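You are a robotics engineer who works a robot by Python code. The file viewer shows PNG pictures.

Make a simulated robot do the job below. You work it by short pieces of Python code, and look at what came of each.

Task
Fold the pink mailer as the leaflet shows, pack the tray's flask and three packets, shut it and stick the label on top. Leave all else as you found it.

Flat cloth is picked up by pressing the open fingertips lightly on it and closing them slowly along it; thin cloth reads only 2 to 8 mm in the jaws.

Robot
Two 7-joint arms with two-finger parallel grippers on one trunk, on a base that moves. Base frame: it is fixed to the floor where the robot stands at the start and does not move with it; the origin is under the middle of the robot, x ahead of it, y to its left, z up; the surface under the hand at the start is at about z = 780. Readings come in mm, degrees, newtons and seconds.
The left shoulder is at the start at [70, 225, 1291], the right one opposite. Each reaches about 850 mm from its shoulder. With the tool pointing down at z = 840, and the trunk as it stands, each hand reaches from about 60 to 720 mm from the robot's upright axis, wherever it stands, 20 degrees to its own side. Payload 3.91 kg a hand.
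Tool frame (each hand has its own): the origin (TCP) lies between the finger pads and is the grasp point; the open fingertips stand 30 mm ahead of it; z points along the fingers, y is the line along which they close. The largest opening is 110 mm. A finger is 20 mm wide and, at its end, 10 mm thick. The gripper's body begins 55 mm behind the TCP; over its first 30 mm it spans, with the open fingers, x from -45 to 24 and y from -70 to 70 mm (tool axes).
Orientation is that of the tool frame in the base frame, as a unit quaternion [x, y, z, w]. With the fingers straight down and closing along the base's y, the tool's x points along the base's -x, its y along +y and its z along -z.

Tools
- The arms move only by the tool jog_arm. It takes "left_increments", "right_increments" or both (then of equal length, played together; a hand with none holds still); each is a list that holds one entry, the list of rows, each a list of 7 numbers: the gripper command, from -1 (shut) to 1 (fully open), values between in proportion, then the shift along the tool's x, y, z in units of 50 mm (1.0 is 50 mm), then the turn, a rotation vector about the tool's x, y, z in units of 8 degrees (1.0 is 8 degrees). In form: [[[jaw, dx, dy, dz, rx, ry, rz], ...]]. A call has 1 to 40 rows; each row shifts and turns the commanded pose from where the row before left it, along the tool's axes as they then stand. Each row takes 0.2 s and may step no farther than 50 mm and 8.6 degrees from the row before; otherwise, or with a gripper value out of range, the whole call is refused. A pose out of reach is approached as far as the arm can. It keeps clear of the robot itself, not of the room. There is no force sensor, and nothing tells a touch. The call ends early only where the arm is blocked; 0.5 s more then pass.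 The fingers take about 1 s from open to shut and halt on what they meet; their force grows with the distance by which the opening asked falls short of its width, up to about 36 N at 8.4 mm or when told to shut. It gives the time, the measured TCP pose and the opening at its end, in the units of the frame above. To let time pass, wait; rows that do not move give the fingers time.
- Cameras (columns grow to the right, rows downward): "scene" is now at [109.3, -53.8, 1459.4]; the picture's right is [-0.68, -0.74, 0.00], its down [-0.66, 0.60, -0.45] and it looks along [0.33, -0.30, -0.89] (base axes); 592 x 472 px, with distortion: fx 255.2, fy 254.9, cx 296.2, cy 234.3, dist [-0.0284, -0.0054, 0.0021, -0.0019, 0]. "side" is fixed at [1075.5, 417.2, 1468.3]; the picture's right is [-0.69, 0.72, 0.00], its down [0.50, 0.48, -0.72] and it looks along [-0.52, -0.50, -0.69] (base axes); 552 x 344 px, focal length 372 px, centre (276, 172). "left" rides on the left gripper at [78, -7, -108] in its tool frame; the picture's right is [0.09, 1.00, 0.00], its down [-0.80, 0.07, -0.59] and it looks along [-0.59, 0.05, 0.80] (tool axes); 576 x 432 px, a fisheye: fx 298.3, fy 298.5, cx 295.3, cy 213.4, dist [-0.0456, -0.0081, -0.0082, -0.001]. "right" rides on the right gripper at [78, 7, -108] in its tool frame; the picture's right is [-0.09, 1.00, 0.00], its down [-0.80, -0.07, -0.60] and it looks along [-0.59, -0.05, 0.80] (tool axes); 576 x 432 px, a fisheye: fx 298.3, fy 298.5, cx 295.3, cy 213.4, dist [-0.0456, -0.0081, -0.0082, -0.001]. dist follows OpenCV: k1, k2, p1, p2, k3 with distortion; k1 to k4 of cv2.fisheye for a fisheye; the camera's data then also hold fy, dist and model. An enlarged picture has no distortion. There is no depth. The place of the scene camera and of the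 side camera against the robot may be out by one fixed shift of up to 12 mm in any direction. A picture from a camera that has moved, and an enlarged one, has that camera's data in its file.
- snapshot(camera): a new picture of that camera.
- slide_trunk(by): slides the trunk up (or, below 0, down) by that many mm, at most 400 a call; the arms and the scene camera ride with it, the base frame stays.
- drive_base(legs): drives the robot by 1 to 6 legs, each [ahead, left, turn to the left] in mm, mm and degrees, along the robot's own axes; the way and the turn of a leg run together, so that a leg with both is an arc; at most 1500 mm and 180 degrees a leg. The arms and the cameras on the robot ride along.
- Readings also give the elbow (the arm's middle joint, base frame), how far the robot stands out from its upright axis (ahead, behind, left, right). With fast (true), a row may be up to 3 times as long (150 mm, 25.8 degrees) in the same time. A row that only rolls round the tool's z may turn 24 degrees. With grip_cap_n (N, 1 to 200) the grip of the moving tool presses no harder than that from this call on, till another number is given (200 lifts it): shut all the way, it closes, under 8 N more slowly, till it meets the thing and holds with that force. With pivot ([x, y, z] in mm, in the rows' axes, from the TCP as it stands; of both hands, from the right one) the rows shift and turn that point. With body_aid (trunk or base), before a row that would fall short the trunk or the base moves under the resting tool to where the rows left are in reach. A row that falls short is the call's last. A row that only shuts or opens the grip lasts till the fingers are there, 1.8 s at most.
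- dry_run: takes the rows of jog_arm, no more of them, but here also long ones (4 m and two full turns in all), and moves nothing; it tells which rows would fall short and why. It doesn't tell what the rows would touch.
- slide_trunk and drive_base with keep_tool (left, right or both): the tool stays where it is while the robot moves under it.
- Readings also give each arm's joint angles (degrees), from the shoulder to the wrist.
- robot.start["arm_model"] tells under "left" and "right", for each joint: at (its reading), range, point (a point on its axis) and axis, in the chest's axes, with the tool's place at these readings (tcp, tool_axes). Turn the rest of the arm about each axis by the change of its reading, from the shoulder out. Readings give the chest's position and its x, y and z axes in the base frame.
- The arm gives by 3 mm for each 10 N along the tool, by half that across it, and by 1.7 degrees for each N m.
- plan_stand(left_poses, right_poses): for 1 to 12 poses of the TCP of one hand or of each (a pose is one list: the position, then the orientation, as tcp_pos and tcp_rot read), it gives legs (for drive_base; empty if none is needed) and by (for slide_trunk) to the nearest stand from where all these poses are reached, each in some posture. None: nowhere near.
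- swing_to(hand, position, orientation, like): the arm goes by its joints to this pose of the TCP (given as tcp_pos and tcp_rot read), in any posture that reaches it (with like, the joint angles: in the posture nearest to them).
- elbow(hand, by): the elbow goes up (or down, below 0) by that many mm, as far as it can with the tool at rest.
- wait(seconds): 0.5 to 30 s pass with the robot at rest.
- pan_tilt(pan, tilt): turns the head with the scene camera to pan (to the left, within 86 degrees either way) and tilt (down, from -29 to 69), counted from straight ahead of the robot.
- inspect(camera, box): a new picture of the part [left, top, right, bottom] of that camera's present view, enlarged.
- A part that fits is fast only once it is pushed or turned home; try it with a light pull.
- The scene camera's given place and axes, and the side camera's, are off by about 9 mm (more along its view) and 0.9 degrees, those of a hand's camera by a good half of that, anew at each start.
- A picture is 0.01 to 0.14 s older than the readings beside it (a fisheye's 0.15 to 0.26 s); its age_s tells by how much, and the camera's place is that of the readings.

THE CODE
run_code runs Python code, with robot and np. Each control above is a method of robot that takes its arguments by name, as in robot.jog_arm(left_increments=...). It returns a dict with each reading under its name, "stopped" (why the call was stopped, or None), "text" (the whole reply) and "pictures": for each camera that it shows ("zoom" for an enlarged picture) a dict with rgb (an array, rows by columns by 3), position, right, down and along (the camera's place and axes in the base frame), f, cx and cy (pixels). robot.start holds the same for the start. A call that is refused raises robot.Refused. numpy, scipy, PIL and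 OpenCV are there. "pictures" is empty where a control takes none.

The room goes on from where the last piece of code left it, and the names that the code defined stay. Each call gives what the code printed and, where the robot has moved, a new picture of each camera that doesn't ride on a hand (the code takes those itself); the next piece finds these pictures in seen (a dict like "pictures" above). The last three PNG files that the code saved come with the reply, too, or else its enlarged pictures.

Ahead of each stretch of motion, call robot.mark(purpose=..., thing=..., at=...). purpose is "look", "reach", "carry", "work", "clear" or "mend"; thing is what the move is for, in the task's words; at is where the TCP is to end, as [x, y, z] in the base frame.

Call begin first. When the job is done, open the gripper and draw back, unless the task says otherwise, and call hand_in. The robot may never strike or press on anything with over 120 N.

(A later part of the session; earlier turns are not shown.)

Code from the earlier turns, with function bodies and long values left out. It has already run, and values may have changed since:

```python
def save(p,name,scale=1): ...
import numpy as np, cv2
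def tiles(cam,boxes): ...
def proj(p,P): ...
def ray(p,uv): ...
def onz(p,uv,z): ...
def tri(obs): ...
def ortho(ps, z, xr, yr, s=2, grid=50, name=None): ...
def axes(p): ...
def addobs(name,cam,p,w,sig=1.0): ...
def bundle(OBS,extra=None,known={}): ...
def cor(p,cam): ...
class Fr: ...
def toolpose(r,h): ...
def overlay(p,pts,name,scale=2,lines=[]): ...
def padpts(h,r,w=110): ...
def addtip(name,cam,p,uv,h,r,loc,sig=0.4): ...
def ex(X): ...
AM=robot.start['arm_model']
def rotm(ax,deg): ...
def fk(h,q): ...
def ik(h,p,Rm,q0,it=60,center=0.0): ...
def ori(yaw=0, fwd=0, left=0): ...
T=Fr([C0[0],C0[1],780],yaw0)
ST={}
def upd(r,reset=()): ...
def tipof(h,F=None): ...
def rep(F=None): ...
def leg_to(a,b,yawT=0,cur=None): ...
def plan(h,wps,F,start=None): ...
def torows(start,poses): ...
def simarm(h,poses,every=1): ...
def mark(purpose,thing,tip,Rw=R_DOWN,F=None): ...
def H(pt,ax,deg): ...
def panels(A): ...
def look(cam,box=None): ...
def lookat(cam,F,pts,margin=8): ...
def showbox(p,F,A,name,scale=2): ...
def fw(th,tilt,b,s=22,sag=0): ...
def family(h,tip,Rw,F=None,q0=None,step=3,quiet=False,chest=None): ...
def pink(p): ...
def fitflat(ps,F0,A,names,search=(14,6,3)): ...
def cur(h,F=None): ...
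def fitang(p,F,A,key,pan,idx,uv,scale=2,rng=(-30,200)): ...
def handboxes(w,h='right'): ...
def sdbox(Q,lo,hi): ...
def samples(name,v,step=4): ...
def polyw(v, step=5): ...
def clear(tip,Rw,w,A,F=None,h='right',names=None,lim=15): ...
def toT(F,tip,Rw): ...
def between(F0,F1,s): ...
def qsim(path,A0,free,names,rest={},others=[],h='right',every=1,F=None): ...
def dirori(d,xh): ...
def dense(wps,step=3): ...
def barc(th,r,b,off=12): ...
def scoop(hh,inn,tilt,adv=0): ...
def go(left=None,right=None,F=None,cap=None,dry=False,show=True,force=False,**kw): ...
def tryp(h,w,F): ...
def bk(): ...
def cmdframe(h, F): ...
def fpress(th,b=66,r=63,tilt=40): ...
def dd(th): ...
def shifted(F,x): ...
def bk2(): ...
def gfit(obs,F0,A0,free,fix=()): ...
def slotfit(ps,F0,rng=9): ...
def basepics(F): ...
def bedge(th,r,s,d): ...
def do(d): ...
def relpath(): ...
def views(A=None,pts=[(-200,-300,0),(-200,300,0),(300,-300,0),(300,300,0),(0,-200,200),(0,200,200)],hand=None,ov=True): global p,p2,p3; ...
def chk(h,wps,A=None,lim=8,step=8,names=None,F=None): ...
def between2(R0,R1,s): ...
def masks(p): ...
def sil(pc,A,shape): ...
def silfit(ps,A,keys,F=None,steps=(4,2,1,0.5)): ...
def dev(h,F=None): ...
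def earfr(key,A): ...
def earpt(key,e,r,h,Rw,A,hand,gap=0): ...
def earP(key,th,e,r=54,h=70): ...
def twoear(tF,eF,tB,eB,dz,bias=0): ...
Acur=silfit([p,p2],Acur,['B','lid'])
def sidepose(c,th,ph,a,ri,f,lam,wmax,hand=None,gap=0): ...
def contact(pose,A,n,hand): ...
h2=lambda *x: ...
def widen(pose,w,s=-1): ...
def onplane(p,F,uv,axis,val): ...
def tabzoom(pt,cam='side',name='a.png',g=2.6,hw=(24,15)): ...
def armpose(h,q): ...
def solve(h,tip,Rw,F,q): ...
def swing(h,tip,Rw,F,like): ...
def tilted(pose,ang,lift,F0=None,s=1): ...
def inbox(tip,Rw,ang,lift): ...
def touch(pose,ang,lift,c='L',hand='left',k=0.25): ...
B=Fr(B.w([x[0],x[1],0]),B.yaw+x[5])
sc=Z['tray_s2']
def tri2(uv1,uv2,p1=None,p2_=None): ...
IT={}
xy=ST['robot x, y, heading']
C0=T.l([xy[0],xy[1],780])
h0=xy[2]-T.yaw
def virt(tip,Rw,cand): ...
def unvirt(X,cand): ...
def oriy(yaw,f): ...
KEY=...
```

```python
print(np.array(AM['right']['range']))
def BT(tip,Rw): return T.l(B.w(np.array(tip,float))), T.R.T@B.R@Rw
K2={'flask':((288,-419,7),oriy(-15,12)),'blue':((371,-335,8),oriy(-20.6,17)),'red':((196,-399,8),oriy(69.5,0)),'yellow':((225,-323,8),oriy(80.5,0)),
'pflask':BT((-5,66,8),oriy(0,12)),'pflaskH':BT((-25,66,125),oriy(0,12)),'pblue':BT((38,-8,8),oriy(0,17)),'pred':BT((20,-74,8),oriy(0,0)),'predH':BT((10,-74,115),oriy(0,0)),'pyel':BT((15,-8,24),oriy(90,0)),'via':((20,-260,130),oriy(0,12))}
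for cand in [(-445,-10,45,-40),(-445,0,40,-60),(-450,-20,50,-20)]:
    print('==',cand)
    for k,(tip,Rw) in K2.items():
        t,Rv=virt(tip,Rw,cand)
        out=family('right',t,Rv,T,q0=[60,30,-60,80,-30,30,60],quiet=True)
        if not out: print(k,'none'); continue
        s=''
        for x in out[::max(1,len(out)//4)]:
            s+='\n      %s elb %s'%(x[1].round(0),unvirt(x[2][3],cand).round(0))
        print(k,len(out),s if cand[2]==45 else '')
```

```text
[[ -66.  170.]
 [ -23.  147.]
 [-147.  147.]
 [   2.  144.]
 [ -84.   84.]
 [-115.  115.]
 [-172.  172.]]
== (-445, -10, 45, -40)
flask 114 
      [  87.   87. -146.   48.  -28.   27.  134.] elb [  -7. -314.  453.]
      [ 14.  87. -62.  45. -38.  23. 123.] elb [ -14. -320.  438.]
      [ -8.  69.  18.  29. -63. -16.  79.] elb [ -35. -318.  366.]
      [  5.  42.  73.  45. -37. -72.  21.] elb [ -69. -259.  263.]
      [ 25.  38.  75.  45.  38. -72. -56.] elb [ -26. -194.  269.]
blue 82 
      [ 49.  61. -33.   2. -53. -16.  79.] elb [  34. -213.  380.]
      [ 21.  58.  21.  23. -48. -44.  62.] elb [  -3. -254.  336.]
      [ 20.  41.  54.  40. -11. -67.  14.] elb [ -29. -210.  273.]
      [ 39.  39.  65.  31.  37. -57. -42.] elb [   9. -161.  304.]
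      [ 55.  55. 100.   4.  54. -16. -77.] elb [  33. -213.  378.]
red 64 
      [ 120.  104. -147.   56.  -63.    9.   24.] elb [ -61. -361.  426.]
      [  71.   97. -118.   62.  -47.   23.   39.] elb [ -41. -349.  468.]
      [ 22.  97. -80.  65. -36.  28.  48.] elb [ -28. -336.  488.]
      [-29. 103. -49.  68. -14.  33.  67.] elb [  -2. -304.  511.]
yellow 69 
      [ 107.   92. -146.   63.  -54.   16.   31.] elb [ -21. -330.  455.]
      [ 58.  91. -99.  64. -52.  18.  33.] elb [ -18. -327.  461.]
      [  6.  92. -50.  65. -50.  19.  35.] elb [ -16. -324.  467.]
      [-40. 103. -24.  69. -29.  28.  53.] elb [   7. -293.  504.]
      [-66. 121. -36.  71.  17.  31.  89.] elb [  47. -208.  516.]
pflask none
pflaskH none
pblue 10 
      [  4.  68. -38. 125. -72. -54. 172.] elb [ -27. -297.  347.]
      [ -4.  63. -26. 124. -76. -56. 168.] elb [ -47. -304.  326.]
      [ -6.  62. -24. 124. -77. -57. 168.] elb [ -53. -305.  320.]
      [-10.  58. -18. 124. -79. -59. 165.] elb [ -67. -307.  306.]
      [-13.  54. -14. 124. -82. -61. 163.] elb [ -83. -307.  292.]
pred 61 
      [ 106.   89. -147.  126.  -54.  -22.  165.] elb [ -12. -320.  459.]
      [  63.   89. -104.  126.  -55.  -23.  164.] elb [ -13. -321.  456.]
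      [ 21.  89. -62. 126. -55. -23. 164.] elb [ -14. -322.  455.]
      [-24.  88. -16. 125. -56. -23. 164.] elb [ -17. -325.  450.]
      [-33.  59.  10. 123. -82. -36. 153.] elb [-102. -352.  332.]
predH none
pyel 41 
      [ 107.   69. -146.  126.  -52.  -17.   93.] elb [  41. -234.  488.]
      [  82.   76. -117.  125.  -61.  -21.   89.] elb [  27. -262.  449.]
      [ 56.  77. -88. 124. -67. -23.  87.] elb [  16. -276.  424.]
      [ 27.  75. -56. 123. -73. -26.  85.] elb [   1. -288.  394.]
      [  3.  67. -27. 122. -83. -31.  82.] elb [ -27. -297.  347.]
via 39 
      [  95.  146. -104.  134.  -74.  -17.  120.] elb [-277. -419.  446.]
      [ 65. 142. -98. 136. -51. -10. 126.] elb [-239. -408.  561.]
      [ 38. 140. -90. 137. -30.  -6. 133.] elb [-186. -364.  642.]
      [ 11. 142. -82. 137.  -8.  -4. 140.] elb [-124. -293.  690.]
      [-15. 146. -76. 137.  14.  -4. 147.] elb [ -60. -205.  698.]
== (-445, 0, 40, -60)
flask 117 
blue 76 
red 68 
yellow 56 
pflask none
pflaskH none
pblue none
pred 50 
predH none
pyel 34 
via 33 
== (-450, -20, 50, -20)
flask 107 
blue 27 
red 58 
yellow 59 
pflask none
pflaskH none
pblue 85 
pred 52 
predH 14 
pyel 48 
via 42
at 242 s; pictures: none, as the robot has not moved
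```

```python
def orf(yaw,f): return rotm([0,0,1],yaw)@ori(180,f,0)
K2={'flask':((288,-419,8),orf(-15,18)),'blue':((371,-335,10),orf(-20.6,26)),'red':((196,-399,8),oriy(69.5,0)),'yellow':((225,-323,8),oriy(80.5,0)),
'pflask':BT((0,66,8),orf(0,18)),'pflaskH':BT((-15,66,125),orf(0,18)),'pblue':BT((38,-8,9),orf(0,26)),'pblueH':BT((20,-8,120),orf(0,26)),'pred':BT((20,-74,8),oriy(0,0)),'predH':BT((10,-74,115),oriy(0,0)),'pyel':BT((15,-8,24),oriy(90,0)),'via':((20,-260,130),orf(0,20))}
def evalc(cand,K2,verbose=True):
    print('==',cand)
    for k,(tip,Rw) in K2.items():
        t,Rv=virt(tip,Rw,cand)
        out=family('right',t,Rv,T,q0=[60,30,-60,80,-30,30,0],quiet=True)
        if not out: print(k,'none'); continue
        s=''
        for x in out[::max(1,len(out)//4)]:
            s+='\n      %s elb %s'%(x[1].round(0),unvirt(x[2][3],cand).round(0))
        print(k,len(out),s if verbose else '')
evalc((-445,20,25,-40),K2)
evalc((-445,20,20,-80),K2,False)
evalc((-445,20,30,0),K2,False)
```

```text
== (-445, 20, 25, -40)
flask 70 
      [  86.   61. -146.   45.  -24.   23.  -40.] elb [ -40. -323.  443.]
      [ 66.  64. -99.  37. -45.  11. -68.] elb [ -56. -335.  406.]
      [ 44.  59. -40.  28. -56. -15. -98.] elb [ -69. -331.  364.]
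      [  29.   50.   10.   33.  -51.  -45. -126.] elb [ -91. -321.  316.]
      [  26.   34.   41.   45.  -23.  -67. -168.] elb [-105. -269.  261.]
blue 21 
      [  78.   43. -147.   29.  -23.   21.  -22.] elb [  -8. -244.  408.]
      [  75.   44. -133.   26.  -30.   19.  -34.] elb [ -11. -246.  397.]
      [  71.   44. -119.   21.  -36.   15.  -45.] elb [ -13. -243.  387.]
      [  67.   41. -101.   11.  -42.   10.  -61.] elb [ -13. -226.  372.]
      [  66.   36. -104.    2.  -42.   15.  -61.] elb [ -13. -203.  361.]
red 108 
      [  93.   65. -146.   52.  -44.   30.   46.] elb [ -50. -339.  460.]
      [ 49.  65. -58.  36. -73.  -5.  11.] elb [ -72. -346.  385.]
      [ 28.  50.  20.  33. -77. -61. -16.] elb [ -94. -323.  314.]
      [ 22.  27.  50.  58. -23. -92. -77.] elb [-125. -246.  235.]
yellow 106 
      [  93.   56. -147.   54.  -42.   31.   45.] elb [ -26. -301.  463.]
      [ 60.  59. -73.  38. -72.  -2.  11.] elb [ -47. -316.  390.]
      [ 35.  45.  10.  34. -77. -62. -18.] elb [ -73. -292.  311.]
      [ 26.  24.  42.  58. -26. -92. -76.] elb [-114. -222.  234.]
      [  33.   22.   31.   51.   50.  -90. -143.] elb [ -88. -197.  250.]
pflask 24 
      [ 104.    7. -146.  115.  -46.  -22.   35.] elb [-11. -55. 524.]
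      [  94.   19. -134.  114.  -57.  -28.   27.] elb [   8. -107.  479.]
      [  83.   27. -121.  112.  -67.  -35.   20.] elb [   9. -151.  428.]
      [  71.   33. -106.  111.  -76.  -42.   15.] elb [  -4. -184.  379.]
pflaskH 21 
      [ 135.   -3. -147.  132.  -35.   -5.   49.] elb [-95. -38. 668.]
      [ 127.    8. -140.  131.  -48.   -8.   44.] elb [-52. -75. 638.]
      [ 118.   17. -132.  130.  -60.  -12.   40.] elb [ -20. -108.  597.]
      [ 108.   24. -122.  129.  -71.  -16.   37.] elb [   1. -136.  549.]
      [ 100.   28. -114.  128.  -80.  -20.   35.] elb [   9. -154.  509.]
pblue 90 
      [  99.   26. -147.  120.  -49.  -40.   23.] elb [  11. -149.  498.]
      [ 52.  52. -88. 118. -70. -59.  -7.] elb [ -52. -294.  347.]
      [  3.  44. -34. 119. -63. -75. -47.] elb [-177. -325.  248.]
      [ -14.   39.  -29.  122.   -4.  -79. -107.] elb [-248. -337.  234.]
      [ -13.   27.  -37.  119.   58.  -76. -168.] elb [-275. -291.  202.]
pblueH 14 
      [ 123.   21. -147.  138.  -54.  -26.   38.] elb [ -24. -140.  612.]
      [ 119.   28. -141.  137.  -61.  -28.   35.] elb [ -12. -167.  587.]
      [ 113.   33. -135.  137.  -68.  -30.   33.] elb [  -4. -190.  560.]
      [ 107.   38. -129.  136.  -74.  -32.   32.] elb [   1. -210.  532.]
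      [  97.   44. -117.  135.  -83.  -36.   29.] elb [   1. -234.  487.]
pred 33 
      [ 103.   53. -144.  117.  -47.  -11.  171.] elb [ -19. -287.  497.]
      [  87.   62. -122.  116.  -58.  -16.  166.] elb [ -39. -322.  451.]
      [ 68.  65. -99. 115. -66. -21. 162.] elb [ -58. -340.  413.]
      [ 48.  65. -76. 114. -74. -25. 158.] elb [ -77. -348.  378.]
      [ 31.  62. -55. 113. -81. -30. 156.] elb [ -98. -351.  343.]
predH none
pyel 27 
      [ 108.   35. -147.  116.  -42.   -5.   97.] elb [   2. -200.  531.]
      [  98.   44. -133.  115.  -54.   -9.   91.] elb [  -1. -240.  488.]
      [  86.   50. -117.  114.  -63.  -14.   87.] elb [ -10. -267.  446.]
      [  72.   53. -100.  113.  -71.  -19.   83.] elb [ -24. -283.  407.]
      [ 61.  53. -86. 112. -78. -23.  81.] elb [ -37. -291.  377.]
via 51 
      [ 126.  128. -125.  132.  -82.  -30.  -60.] elb [-303. -435.  360.]
      [  90.  118. -106.  134.  -62.  -23.  -55.] elb [-283. -457.  465.]
      [ 50. 117. -78. 135. -46. -18. -49.] elb [-251. -444.  549.]
      [ 14. 125. -55. 136. -27. -14. -42.] elb [-204. -399.  626.]
      [-17. 143. -45. 136.  -1. -12. -31.] elb [-133. -294.  687.]
== (-445, 20, 20, -80)
flask 69 
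blue 19 
red 42 
yellow 41 
pflask 21 
pflaskH 24 
pblue 24 
pblueH 16 
pred 21 
predH none
pyel 23 
via 47 
== (-445, 20, 30, 0)
flask 70 
blue 15 
red 109 
yellow 107 
pflask 96 
pflaskH 18 
pblue 79 
pblueH 14 
pred 44 
predH 28 
pyel 34 
via 58
at 242 s; pictures: none, as the robot has not moved
```

```python
tl,Rl,wl=cur('left',B); tr,Rr,wr=cur('right',B)
WL=[BT(tl+[0,0,30],Rl)+(wl,-2),BT(tl+[2,0,98],Rl)+(wl,-3),((-200,215,190),ori(0,0,0),wl,-10)]
WR=[BT(tr+[0,0,30],Rr)+(wr,-2),BT(tr+[2,0,98],Rr)+(wr,-3),((-190,-310,180),oriy(68,0),50,-10)]
print(go(left=WL,right=WR,dry=True))
mark('clear','pink mailer side walls',WR[-1][0],WR[-1][1])
r=go(left=WL,right=WR)
views(ov=True)
```

```text
15 rows; every row is in reach
left max ik err 10.5 end q [  95.   51. -102.  134.  -81.   -2.  170.] elb [-255.  502.  523.]
right max ik err 0.0 end q [ 118.   88. -126.  126.  -83.   -4.   59.] elb [-425. -469.  513.]
{'left': [[array([ 374.2, -117.3,  835.2]), array([[-0.9,  0.4, -0.3],
       [ 0.3,  0.9,  0.1],
       [ 0.3, -0. , -0.9]]), np.float64(22.0)], [array([ 374.2, -117.3,  850.2]), array([[-0.9,  0.4, -0.3],
       [ 0.3,  0.9,  0.1],
       [ 0.3, -0. , -0.9]]), np.float64(22.0)], [array([ 374.8, -117.6,  872.9]), array([[-0.9,  0.4, -0.3],
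       [ 0.3,  0.9,  0.1],
       [ 0.3, -0. , -0.9]]), np.float64(22.0)], [array([ 375.4, -117.8,  895.5]), array([[-0.9,  0.4, -0.3],
       [ 0.3,  0.9,  0.1],
       [ 0.3, -0. , -0.9]]), np.float64(22.0)], [array([ 376. , -118. ,  918.2]), array([[-0.9,  0.4, -0.3],
       [ 0.3,  0.9,  0.1],
       [ 0.3, -0. , -0.9]]), np.float64(22.0)], [array([ 368. , -104.9,  926.5]), array([[-0.9,  0.4, -0.3],
       [ 0.3,  0.9,  0.1],
       [ 0.3,  0. , -1. ]]), np.float64(22.0)], [array([360. , -91.7, 934.8]), array([[-0.9,  0.4, -0.3],
       [ 0.3,  0.9,  0.1],
       [ 0.3,  0. , -1. ]]), np.float64(22.0)], [array([352. , -78.5, 943.1]), array([[-0.9,  0.4, -0.2],
       [ 0.3,  0.9,  0.1],
       [ 0.2,  0. , -1. ]]), np.float64(22.0)], [array([344. , -65.3, 951.3]), array([[-0.9,  0.4, -0.2],
       [ 0.3,  0.9,  0.1],
       [ 0.2,  0. , -1. ]]), np.float64(22.0)], [array([336. , -52.1, 959.5]), array([[-0.9,  0.4, -0.2],
       [ 0.3,  0.9,  0.1],
       [ 0.2,  0. , -1. ]]), np.float64(22.0)], [array([327.9, -38.9, 967.7]), array([[-0.9,  0.4, -0.1],
       [ 0.3,  0.9,  0. ],
       [ 0.1,  0. , -1. ]]), np.float64(22.0)], [array([319.9, -25.7, 975.8]), array([[-0.9,  0.3, -0.1],
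       [ 0.3,  0.9,  0. ],
       [ 0.1,  0. , -1. ]]), np.float64(22.0)], [array([311.9, -12.5, 983.9]), array([[-0.9,  0.3, -0.1],
       [ 0.3,  0.9,  0. ],
       [ 0.1,  0. , -1. ]]), np.float64(22.0)], [array([303.8,   0.7, 992. ]), array([[-0.9,  0.3, -0. ],
       [ 0.3,  0.9,  0. ],
       [ 0. ,  0. , -1. ]]), np.float64(22.0)], [array([ 295.8,   13.9, 1000. ]), array([[-0.9,  0.3, -0. ],
       [ 0.3,  0.9,  0. ],
       [-0. , -0. , -1. ]]), np.float64(22.0)]], 'right': [[array([ 284.9, -347.7,  835.2]), array([[-0.9,  0.4, -0.3],
       [ 0.3,  0.9,  0.1],
       [ 0.3, -0. , -0.9]]), np.float64(22.0)], [array([ 284.9, -347.7,  850.2]), array([[-0.9,  0.4, -0.3],
       [ 0.3,  0.9,  0.1],
       [ 0.3, -0. , -0.9]]), np.float64(22.0)], [array([ 285.6, -347.9,  872.9]), array([[-0.9,  0.4, -0.3],
       [ 0.3,  0.9,  0.1],
       [ 0.3, -0. , -0.9]]), np.float64(22.0)], [array([ 286.2, -348.1,  895.5]), array([[-0.9,  0.4, -0.3],
       [ 0.3,  0.9,  0.1],
       [ 0.3, -0. , -0.9]]), np.float64(22.0)], [array([ 286.8, -348.4,  918.2]), array([[-0.9,  0.4, -0.3],
       [ 0.3,  0.9,  0.1],
       [ 0.3, -0. , -0.9]]), np.float64(22.0)], [array([ 270.7, -361.2,  925.5]), array([[-0.9,  0.2, -0.3],
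       [ 0.2,  1. ,  0.1],
       [ 0.3,  0. , -0.9]]), np.float64(24.8)], [array([ 254.5, -374.2,  932.8]), array([[-1. ,  0.1, -0.3],
       [ 0.1,  1. ,  0.1],
       [ 0.3,  0. , -1. ]]), np.float64(27.6)], [array([ 238.2, -387.2,  940.1]), array([[-1. ,  0. , -0.2],
       [-0. ,  1. ,  0. ],
       [ 0.2,  0. , -1. ]]), np.float64(30.4)], [array([ 221.8, -400.4,  947.3]), array([[-1. , -0.1, -0.2],
       [-0.1,  1. ,  0. ],
       [ 0.2,  0.1, -1. ]]), np.float64(33.2)], [array([ 205.4, -413.6,  954.5]), array([[-1. , -0.2, -0.2],
       [-0.2,  1. ,  0. ],
       [ 0.2,  0.1, -1. ]]), np.float64(36.0)], [array([ 188.8, -427. ,  961.7]), array([[-0.9, -0.3, -0.1],
       [-0.4,  0.9,  0. ],
       [ 0.1,  0.1, -1. ]]), np.float64(38.8)], [array([ 172.3, -440.5,  968.8]), array([[-0.9, -0.5, -0.1],
       [-0.5,  0.9, -0. ],
       [ 0.1,  0. , -1. ]]), np.float64(41.599999999999994)], [array([ 155.7, -454.2,  975.9]), array([[-0.8, -0.6, -0.1],
       [-0.6,  0.8, -0. ],
       [ 0.1,  0. , -1. ]]), np.float64(44.400000000000006)], [array([ 139.2, -467.9,  983. ]), array([[-0.8, -0.7, -0. ],
       [-0.7,  0.8, -0. ],
       [ 0. ,  0. , -1. ]]), np.float64(47.2)], [array([ 122.6, -481.9,  990. ]), array([[-0.7, -0.7, -0. ],
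       [-0.7,  0.7, -0. ],
       [-0. , -0. , -1. ]]), np.float64(50.0)]]}
left tip [-200.9  216.1  189.5] cmd [-200.  215.  190.] rot err [-0.3  0.4 -0.1] w 22.4 q [ 93.  51. -99. 134. -83.  -4. 172.] elb [-255.  499.  521.]
right tip [-189.2 -309.6  181. ] cmd [-190. -310.  180.] rot err [ 0.2  0.1 -0.4] w 50.0 q [ 122.   87. -131.  126.  -82.   -4.   60.] elb [-428. -472.  519.]
chest [-523.2   51.5  512.7] clock 246.5 stopped None
at 247 s; pictures: scene, side, a.png, b.png
```

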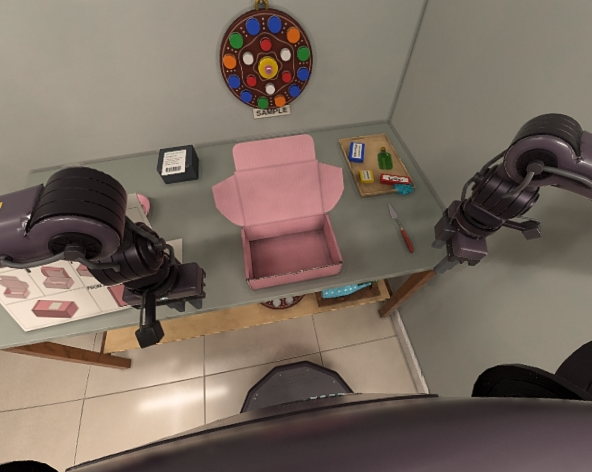

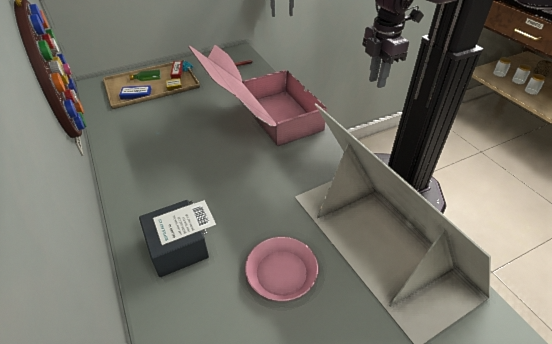

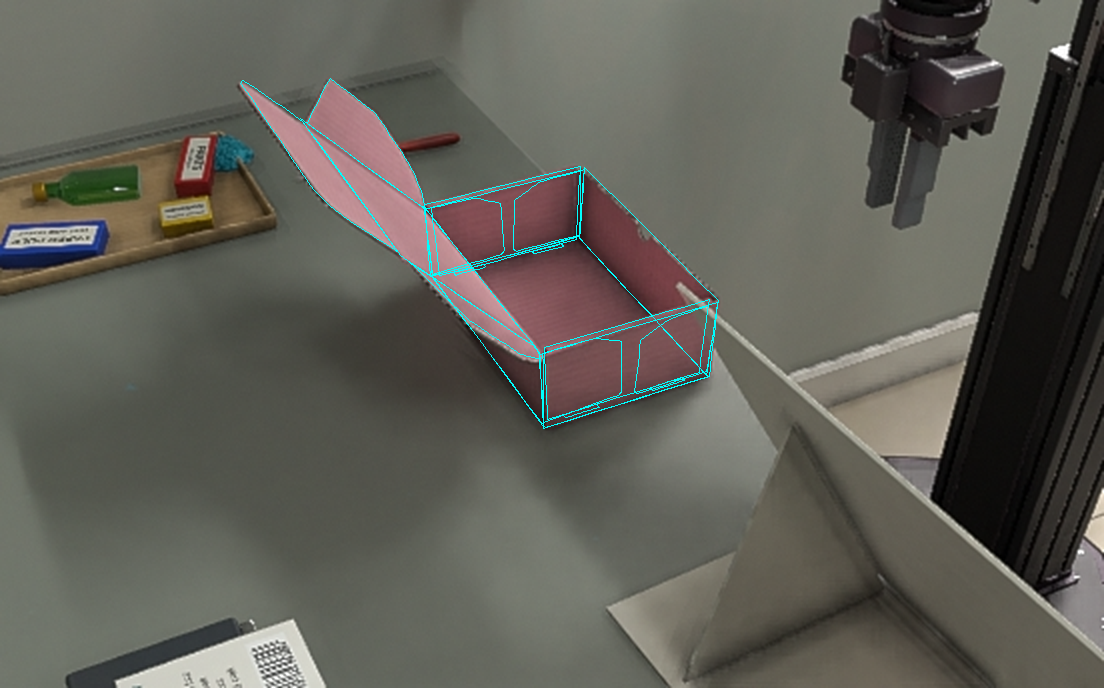

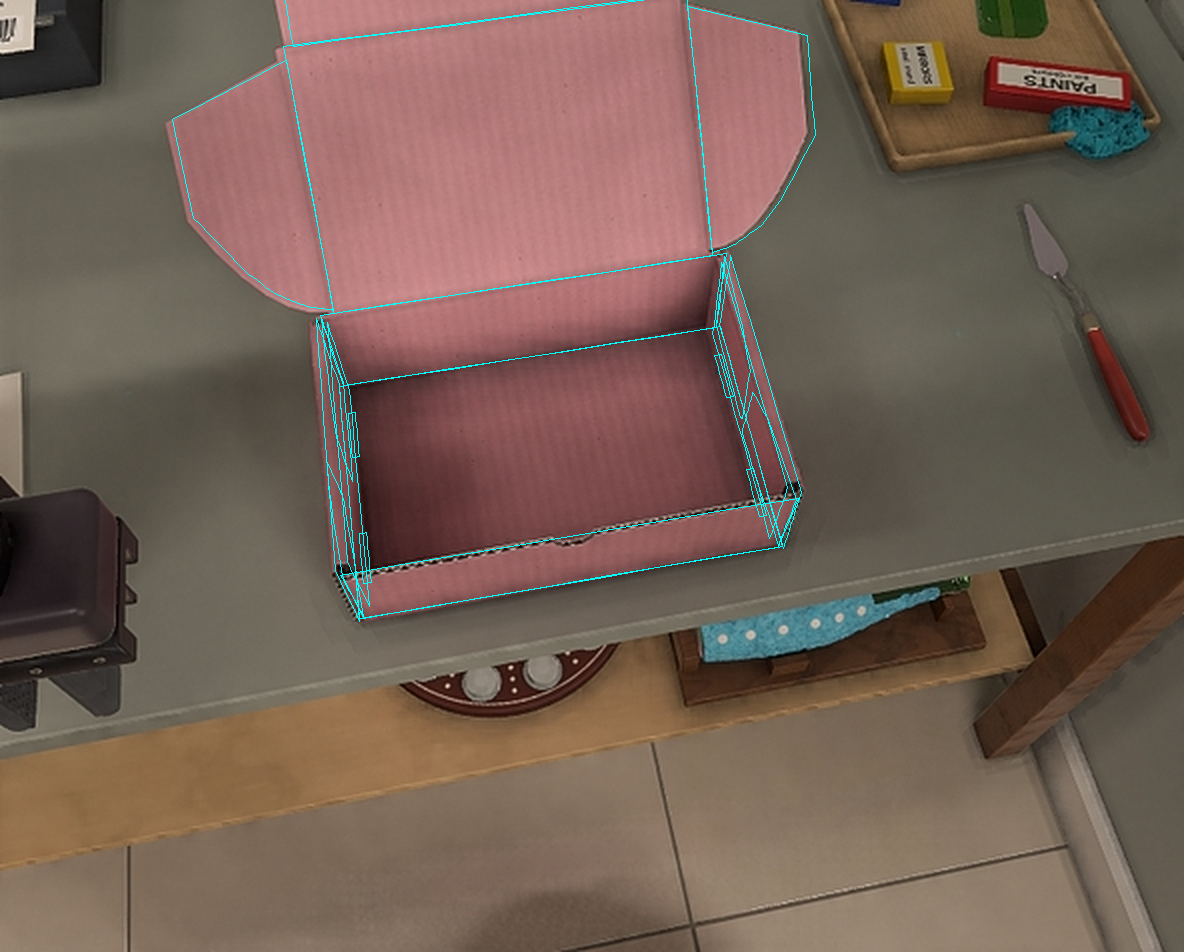

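```python
lp=[(300,260,0),(300,410,0),(470,260,0),(470,410,0),(300,260,110),(470,410,110),(300,410,110),(470,260,110)]
L1=lookat('side',T,lp,2); L2=lookat('scene',T,lp,2)
save(L1,'a.png',2); save(L2,'b.png',2)
bp=[(-90,-135,0),(-90,135,0),(90,-135,0),(90,135,0),(-90,-135,85),(-90,135,85),(90,-135,85),(90,135,85)]
B1=lookat('side',B,bp,2); B2=lookat('scene',B,bp,2); save(B2,'c.png',2)
```

```text
at 247 s; pictures: a.png, b.png, c.png
```

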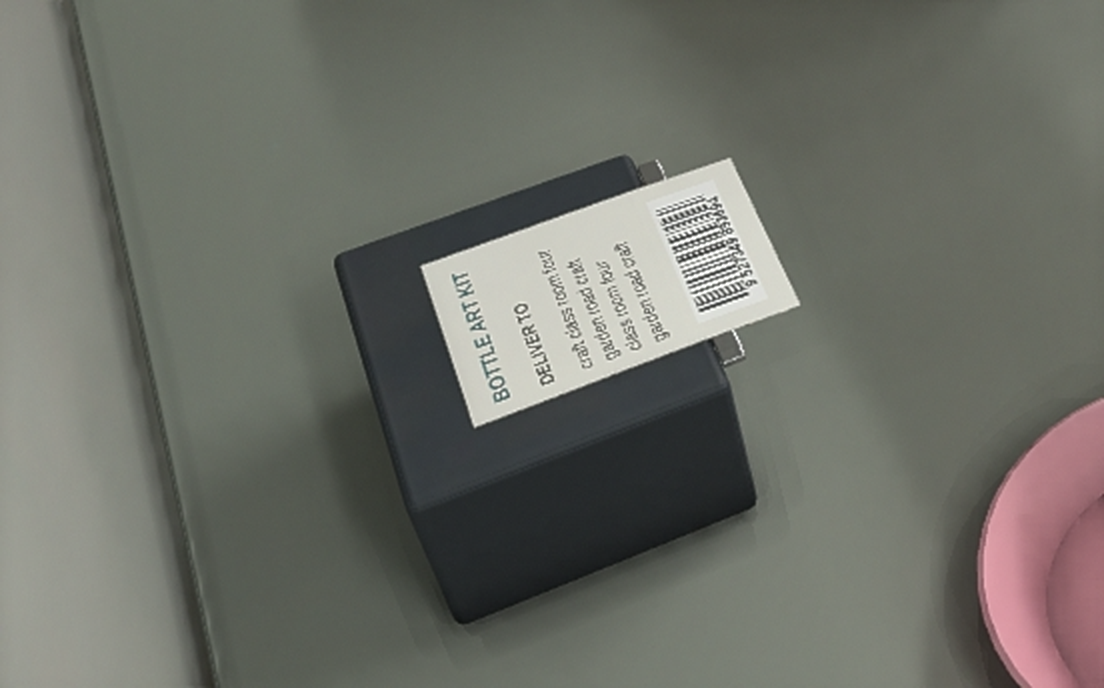

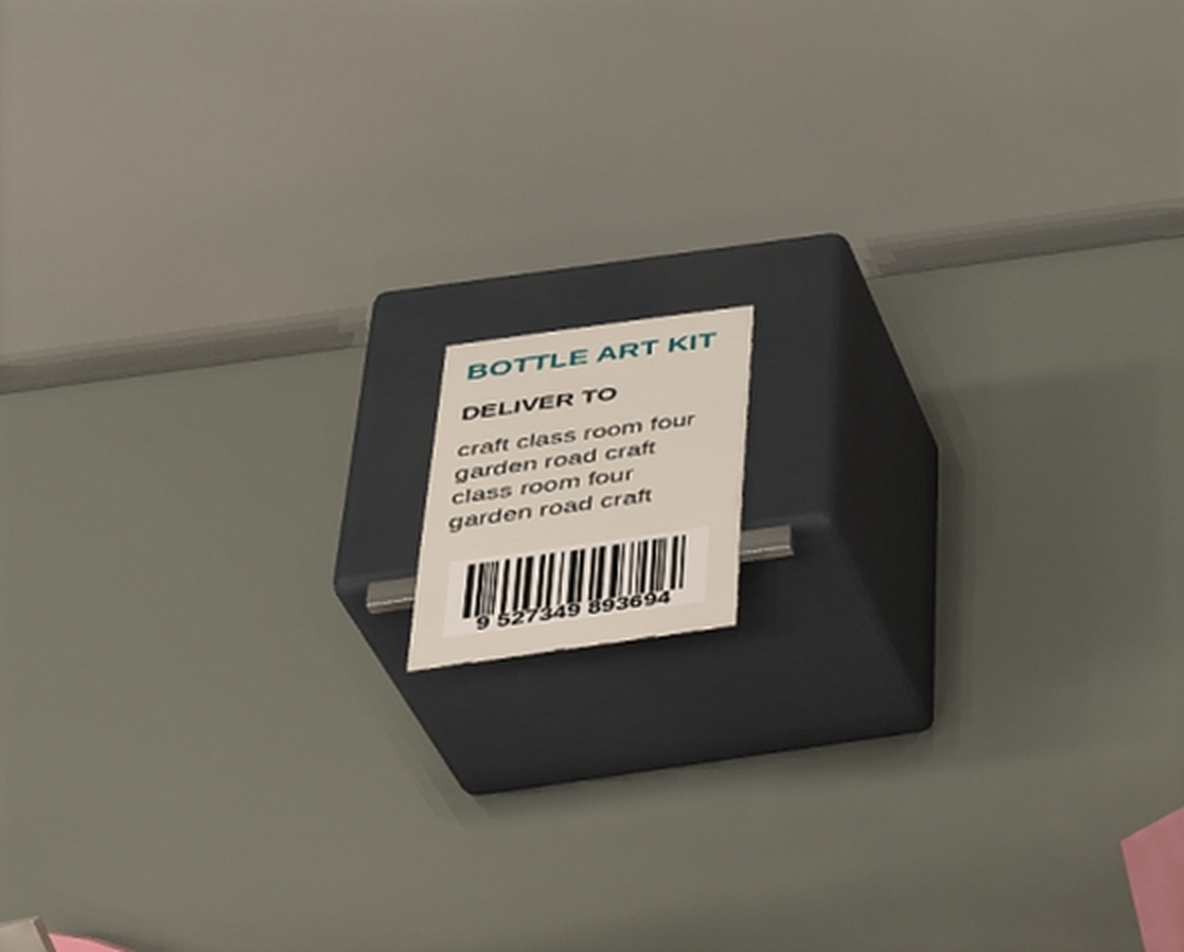

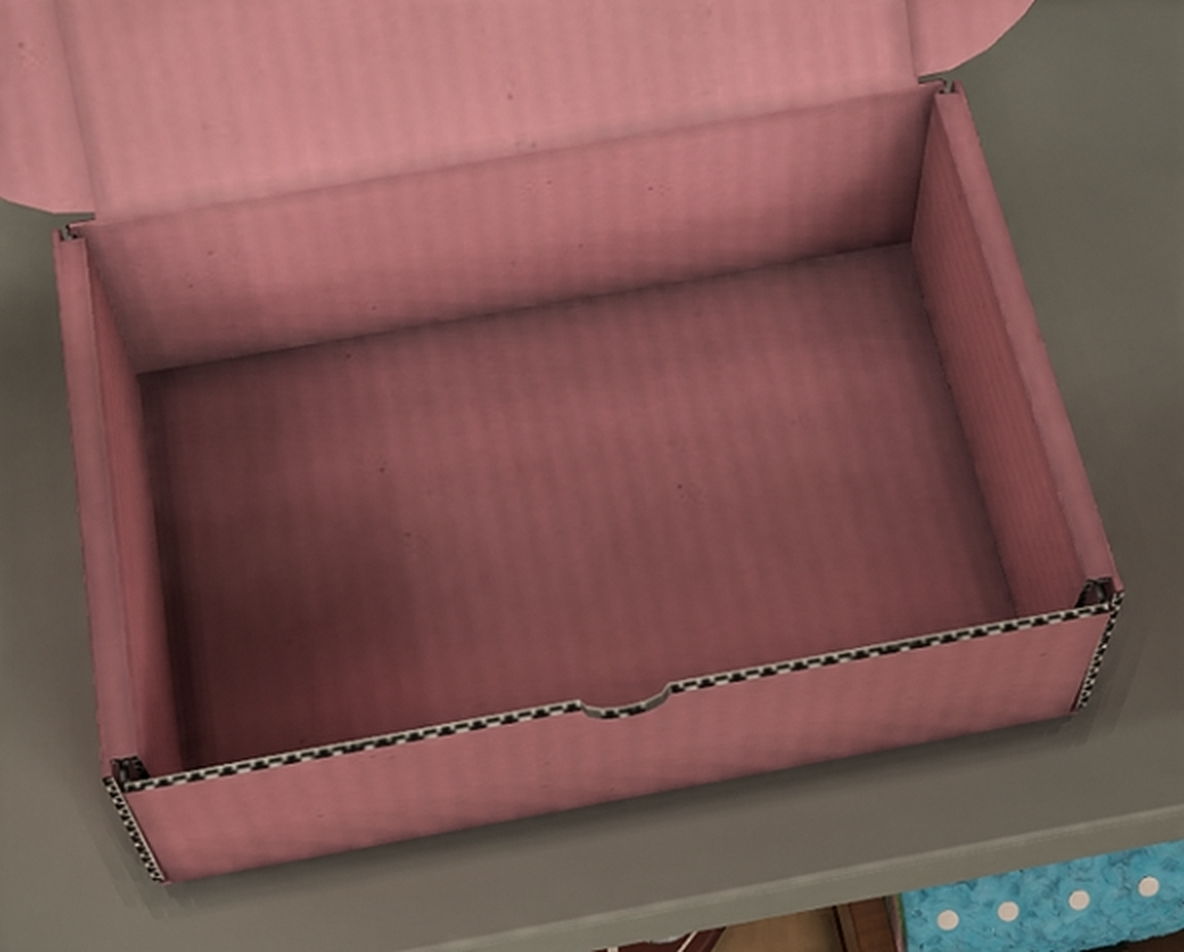

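```python
LAB={}
for k,u1,u2 in [('FL',(474,428),(446,346)),('FR',(421,265),(754,305)),('NR',(731,157),(737,626)),('NL',(801,305),(407,671)),('barR',(659,160),(793,541)),('barL',(745,355),(368,600))]:
    X,e=tri2(u1,u2,L1,L2); LAB[k]=X; print(k,X,round(e,1))
for k,u in [('dNL',(726,385)),('dFL',(414,512)),('dFR',(336,258)),('dNR',(630,155))]:
    print(k,onplane(L1,T,h2(*u),2,LAB['FL'][2]))
print(leg_to(-445,10,30))
```

```text
FL [421.7 378.4  75.4] 0.2
FR [422.  301.7  75.6] 0.2
NR [307.2 300.7  74.6] 0.4
NL [306.9 377.4  74.8] 0.3
barR [332.4 289.1  74.7] 0.9
barL [331.7 389.   75.3] 0.4
dNL [341.2 398.6  75.4]
dFL [446.9 401.8  75.4]
dFR [448.6 284.7  75.4]
dNR [340.9 283.5  75.4]
[63.89949866620269, -64.60748289044446, 29.955885907807346]
at 247 s; pictures: none, as the robot has not moved
```

```python
mark('reach','flask',(26,-140,180),oriy(98,0))
r=upd(robot.drive_base(legs=[leg_to(-445,10,30)]),('left','right'))
print(r['text'])
rep(T); x,y,hd=ST['robot x, y, heading']; print(T.l([x,y,780]),hd-T.yaw)
```

```text
clock: 248.8
left_tcp_pos: [284.4, 125.2, 998.5]
left_tcp_rot: [-0.087, 0.996, -0.003, -0.003]
left_grip_width: 22.4
left_joint angles: [92.6, 50.6, -99.3, 133.6, -83.2, -3.7, 172.4]
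left_elbow: [183.0, 395.4, 1300.1]
right_tcp_pos: [388.1, -390.3, 991.1]
right_tcp_rot: [-0.627, 0.779, 0.003, 0.0]
right_grip_width: 50.0
right_joint angles: [122.2, 87.0, -130.7, 125.4, -82.0, -3.4, 60.0]
right_elbow: [184.9, -590.3, 1299.3]
trunk travel left (down, up): [-788.0, 152.0]
robot x, y, heading: [-9.2, -94.8, 10.2]
stands out: [399.0, 265.0, 511.0, 594.0]
chest position: [-5.0, -94.6, 1291.2]
chest axes: [[0.9843, 0.1765, -0.0033], [-0.1765, 0.9843, 0.0009], [0.0035, -0.0003, 1.0]]
head pan, tilt: [-10.0, 58.1]
left tip [-249.4  315.2  188.5] cmd [-249.4  315.2  188.5] rot err [0. 0. 0.] w 22.4 q [ 93.  51. -99. 134. -83.  -4. 172.] elb [-438.  534.  520.]
right tip [  26.9 -131.8  181.1] cmd [  26.9 -131.8  181.1] rot err [ 0. -0.  0.] w 50.0 q [ 122.   87. -131.  125.  -82.   -3.   60.] elb [ -94. -390.  519.]
chest [-444.3    8.7  511.2] clock 248.8 stopped None
[-448.2    7.1    0. ] 30.544114092192654
at 249 s; pictures: scene, side
```

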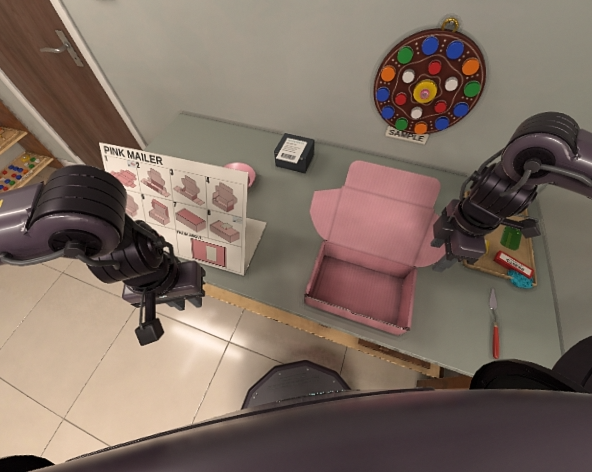

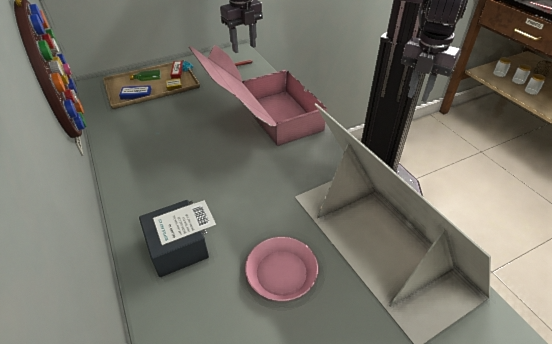

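```python
views(ov=True,pts=[(-120,-200,0),(-120,200,0),(250,-200,250),(250,200,250)])
Rf=orf(-15,18); gf=np.array([288,-419,8.])
WR=[((90,-300,170),orf(-50,8),62,40),(gf-Rf[:,2]*70,Rf,76,40)]
go(right=WR+[(gf,Rf,76,20)],dry=True); 
chk('right',[(B.l(T.w(w[0])),B.R.T@T.R@w[1],w[2]) for w in WR],lim=30,step=20)
```

```text
15 rows; every row is in reach
right max ik err 13.5 end q [ 55.  68. -97.  37. -36.  14. -62.] elb [ -46. -328.  434.]
right [  71. -140.  180.] 51 {'wR': '28 tip-'}
right [  76. -152.  180.] 52 {'wR': '19 tip-'}
right [  80. -164.  179.] 53 {'wR': '10 tip-'}
right [  85. -176.  178.] 53 {'wR': '2 tip-'}
right [  90. -188.  177.] 54 {'wR': '1 tip-'}
right [  94. -200.  176.] 55 {'wR': '2 tip-'}
right [  99. -212.  176.] 56 {'wR': '12 tip-'}
right [ 103. -224.  175.] 57 {'wR': '21 fin-'}
right [ 108. -236.  174.] 58 {'wR': '30 fin-'}
at 249 s; pictures: scene, side, a.png, b.png
```

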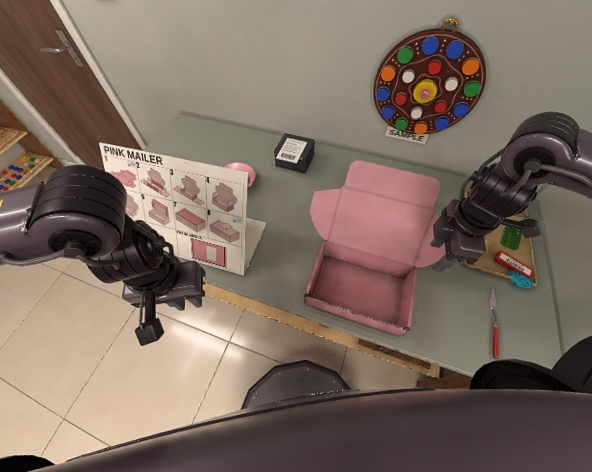

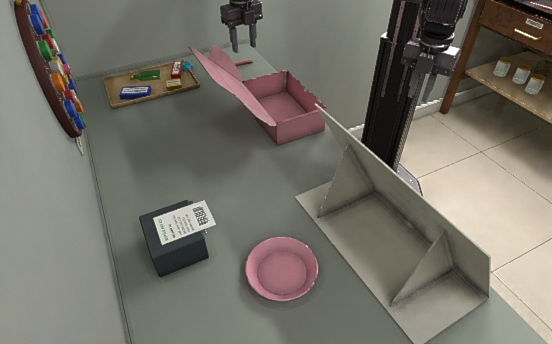

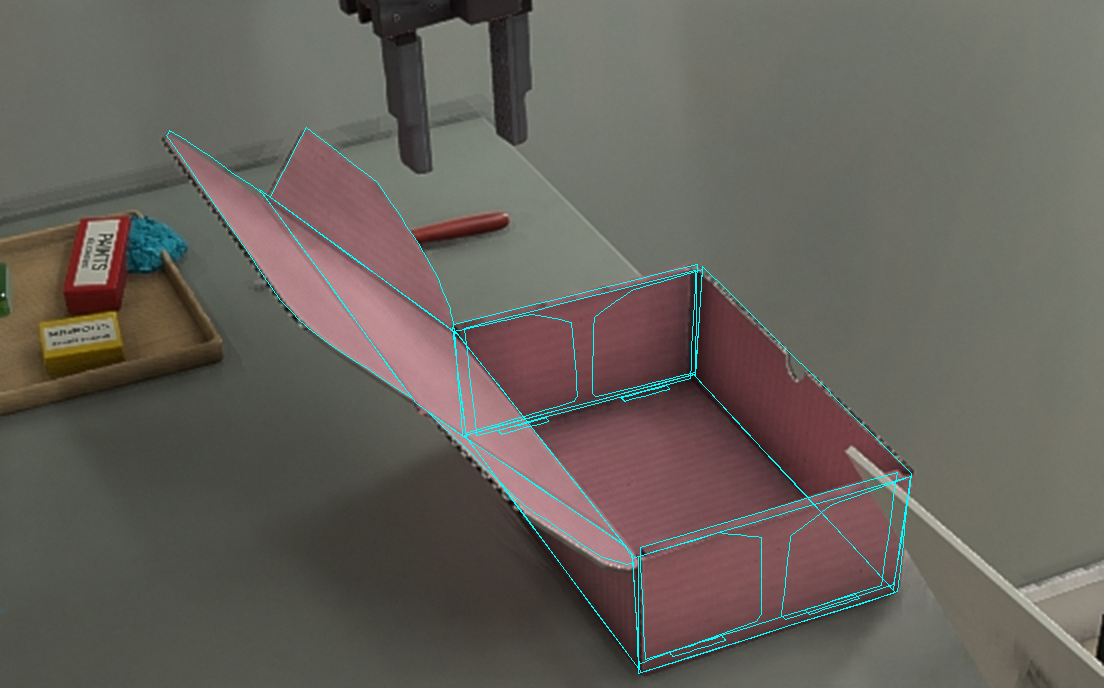

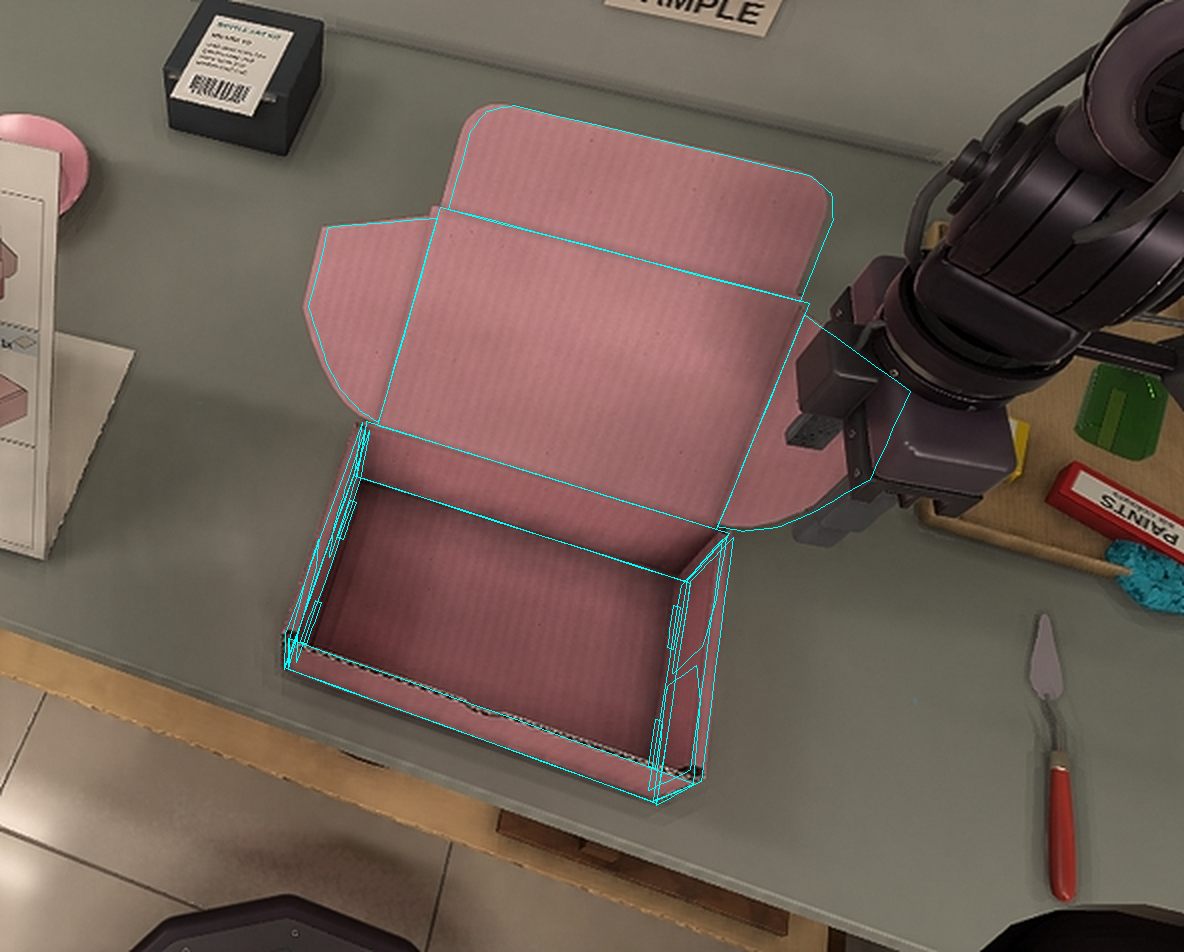

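```python
def chkT(h,W,**k): chk(h,[(B.l(T.w(np.array(w[0],float))),B.R.T@T.R@w[1],w[2]) for w in W],**k)
WR=[((30,-245,172),orf(-62,4),58,40),((110,-340,140),orf(-40,10),68,42),(gf-Rf[:,2]*65,Rf,76,40)]
chkT('right',WR,lim=30,step=20)
mark('reach','flask',gf,Rf)
r=go(right=WR)
p3=look('right')
def ovT(p,polys,name,s=2): return overlay(T.cam(p),[],name,s,[np.vstack([v,v[:1]]) for v in polys])
u=np.array([np.cos(np.radians(-15)),np.sin(np.radians(-15)),0]); v=np.array([-u[1],u[0],0]); c0=np.array([253.6,-409.9,14.4])
FLK=np.array([c0+26.5*v,c0+26.5*v+62*u,c0+108*u,c0-26.5*v+62*u,c0-26.5*v])
ovT(p3,list(IT.values())+[FLK],'c.png',2)
```

```text
right [  67. -141.  180.] 51 {'wR': '30 tip-'}
right [  68. -153.  179.] 52 {'wR': '23 tip-'}
right [  68. -166.  178.] 53 {'wR': '17 tip-'}
right [  68. -179.  177.] 54 {'wR': '14 tip-'}
right [  69. -191.  176.] 54 {'wR': '16 tip-'}
right [  69. -204.  175.] 55 {'wR': '18 tip-'}
right [  70. -216.  174.] 56 {'wR': '23 tip-'}
left tip [-250.5  314.   189.4] cmd [-249.4  315.2  188.5] rot err [0. 0. 0.] w 22.4 q [  92.   51. -100.  134.  -83.   -4.  172.] elb [-441.  529.  521.]
right tip [ 267.1 -411.8   69.8] cmd [ 268.6 -413.8   69.8] rot err [ 0.1  0.  -0.1] w 75.9 q [ 56.  82. -87.  57. -45.   4. -64.] elb [ -77. -377.  482.]
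chest [-444.3    8.4  515.4] clock 253.8 stopped None
at 254 s; pictures: scene, side, c.png
```

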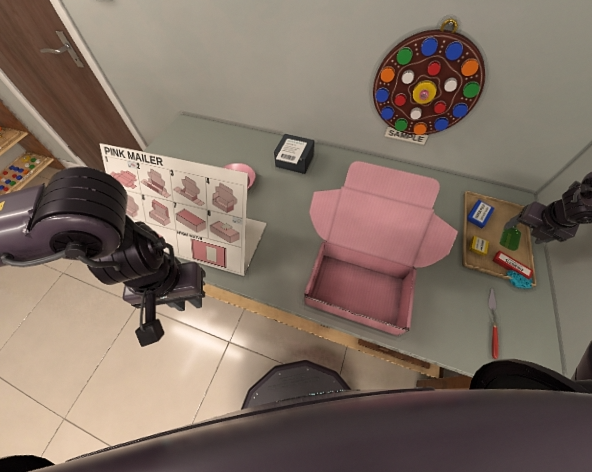

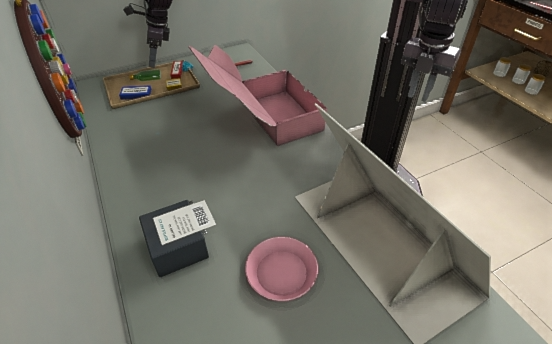

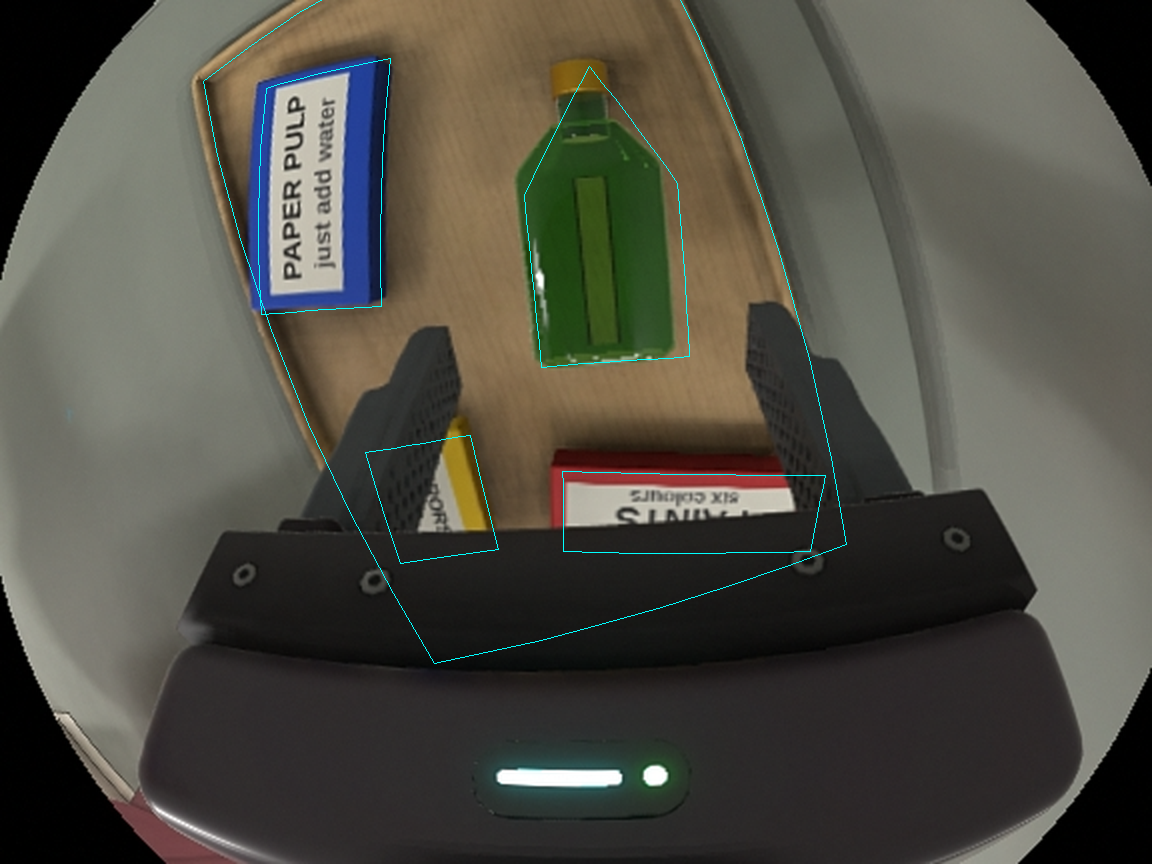

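```python
for k,uvs,z in [('flask',[(517,185),(536,355),(661,175),(675,345),(580,60),(606,362)],14.4),('blue',[(257,83),(376,57),(369,303),(251,307)],20),('red',[(552,466),(780,471),(553,525)],19.5),('yel',[(447,431),(471,528)],18.5),('tray',[(194,77),(320,470),(800,325)],13)]:
    print(k,[onplane(p3,T,h2(*u),2,z).round(1) for u in uvs])
pz=look('right',[100,10,400,235]); save(pz,'c.png',2)
```

```text
flask [array([ 325. , -399.2,   14.4]), array([ 265.4, -383.9,   14.4]), array([ 311.2, -447.1,   14.4]), array([ 252.5, -431.9,   14.4]), array([ 361.6, -435.7,   14.4]), array([ 254.6, -406.7,   14.4])]
blue [array([ 415.3, -317.2,   20. ]), array([ 394.7, -368.4,   20. ]), array([ 306.3, -333.9,   20. ]), array([ 327.1, -282.9,   20. ])]
red [array([ 225.4, -375.3,   19.5]), array([ 195.1, -455.7,   19.5]), array([ 202.3, -366.7,   19.5])]
yel [array([ 250.8, -342.5,   18.5]), array([ 210.5, -334.5,   18.5])]
tray [array([ 448.3, -280.3,   13. ]), array([ 252.5, -277.8,   13. ]), array([ 244.9, -478.6,   13. ])]
at 254 s; pictures: c.png
```

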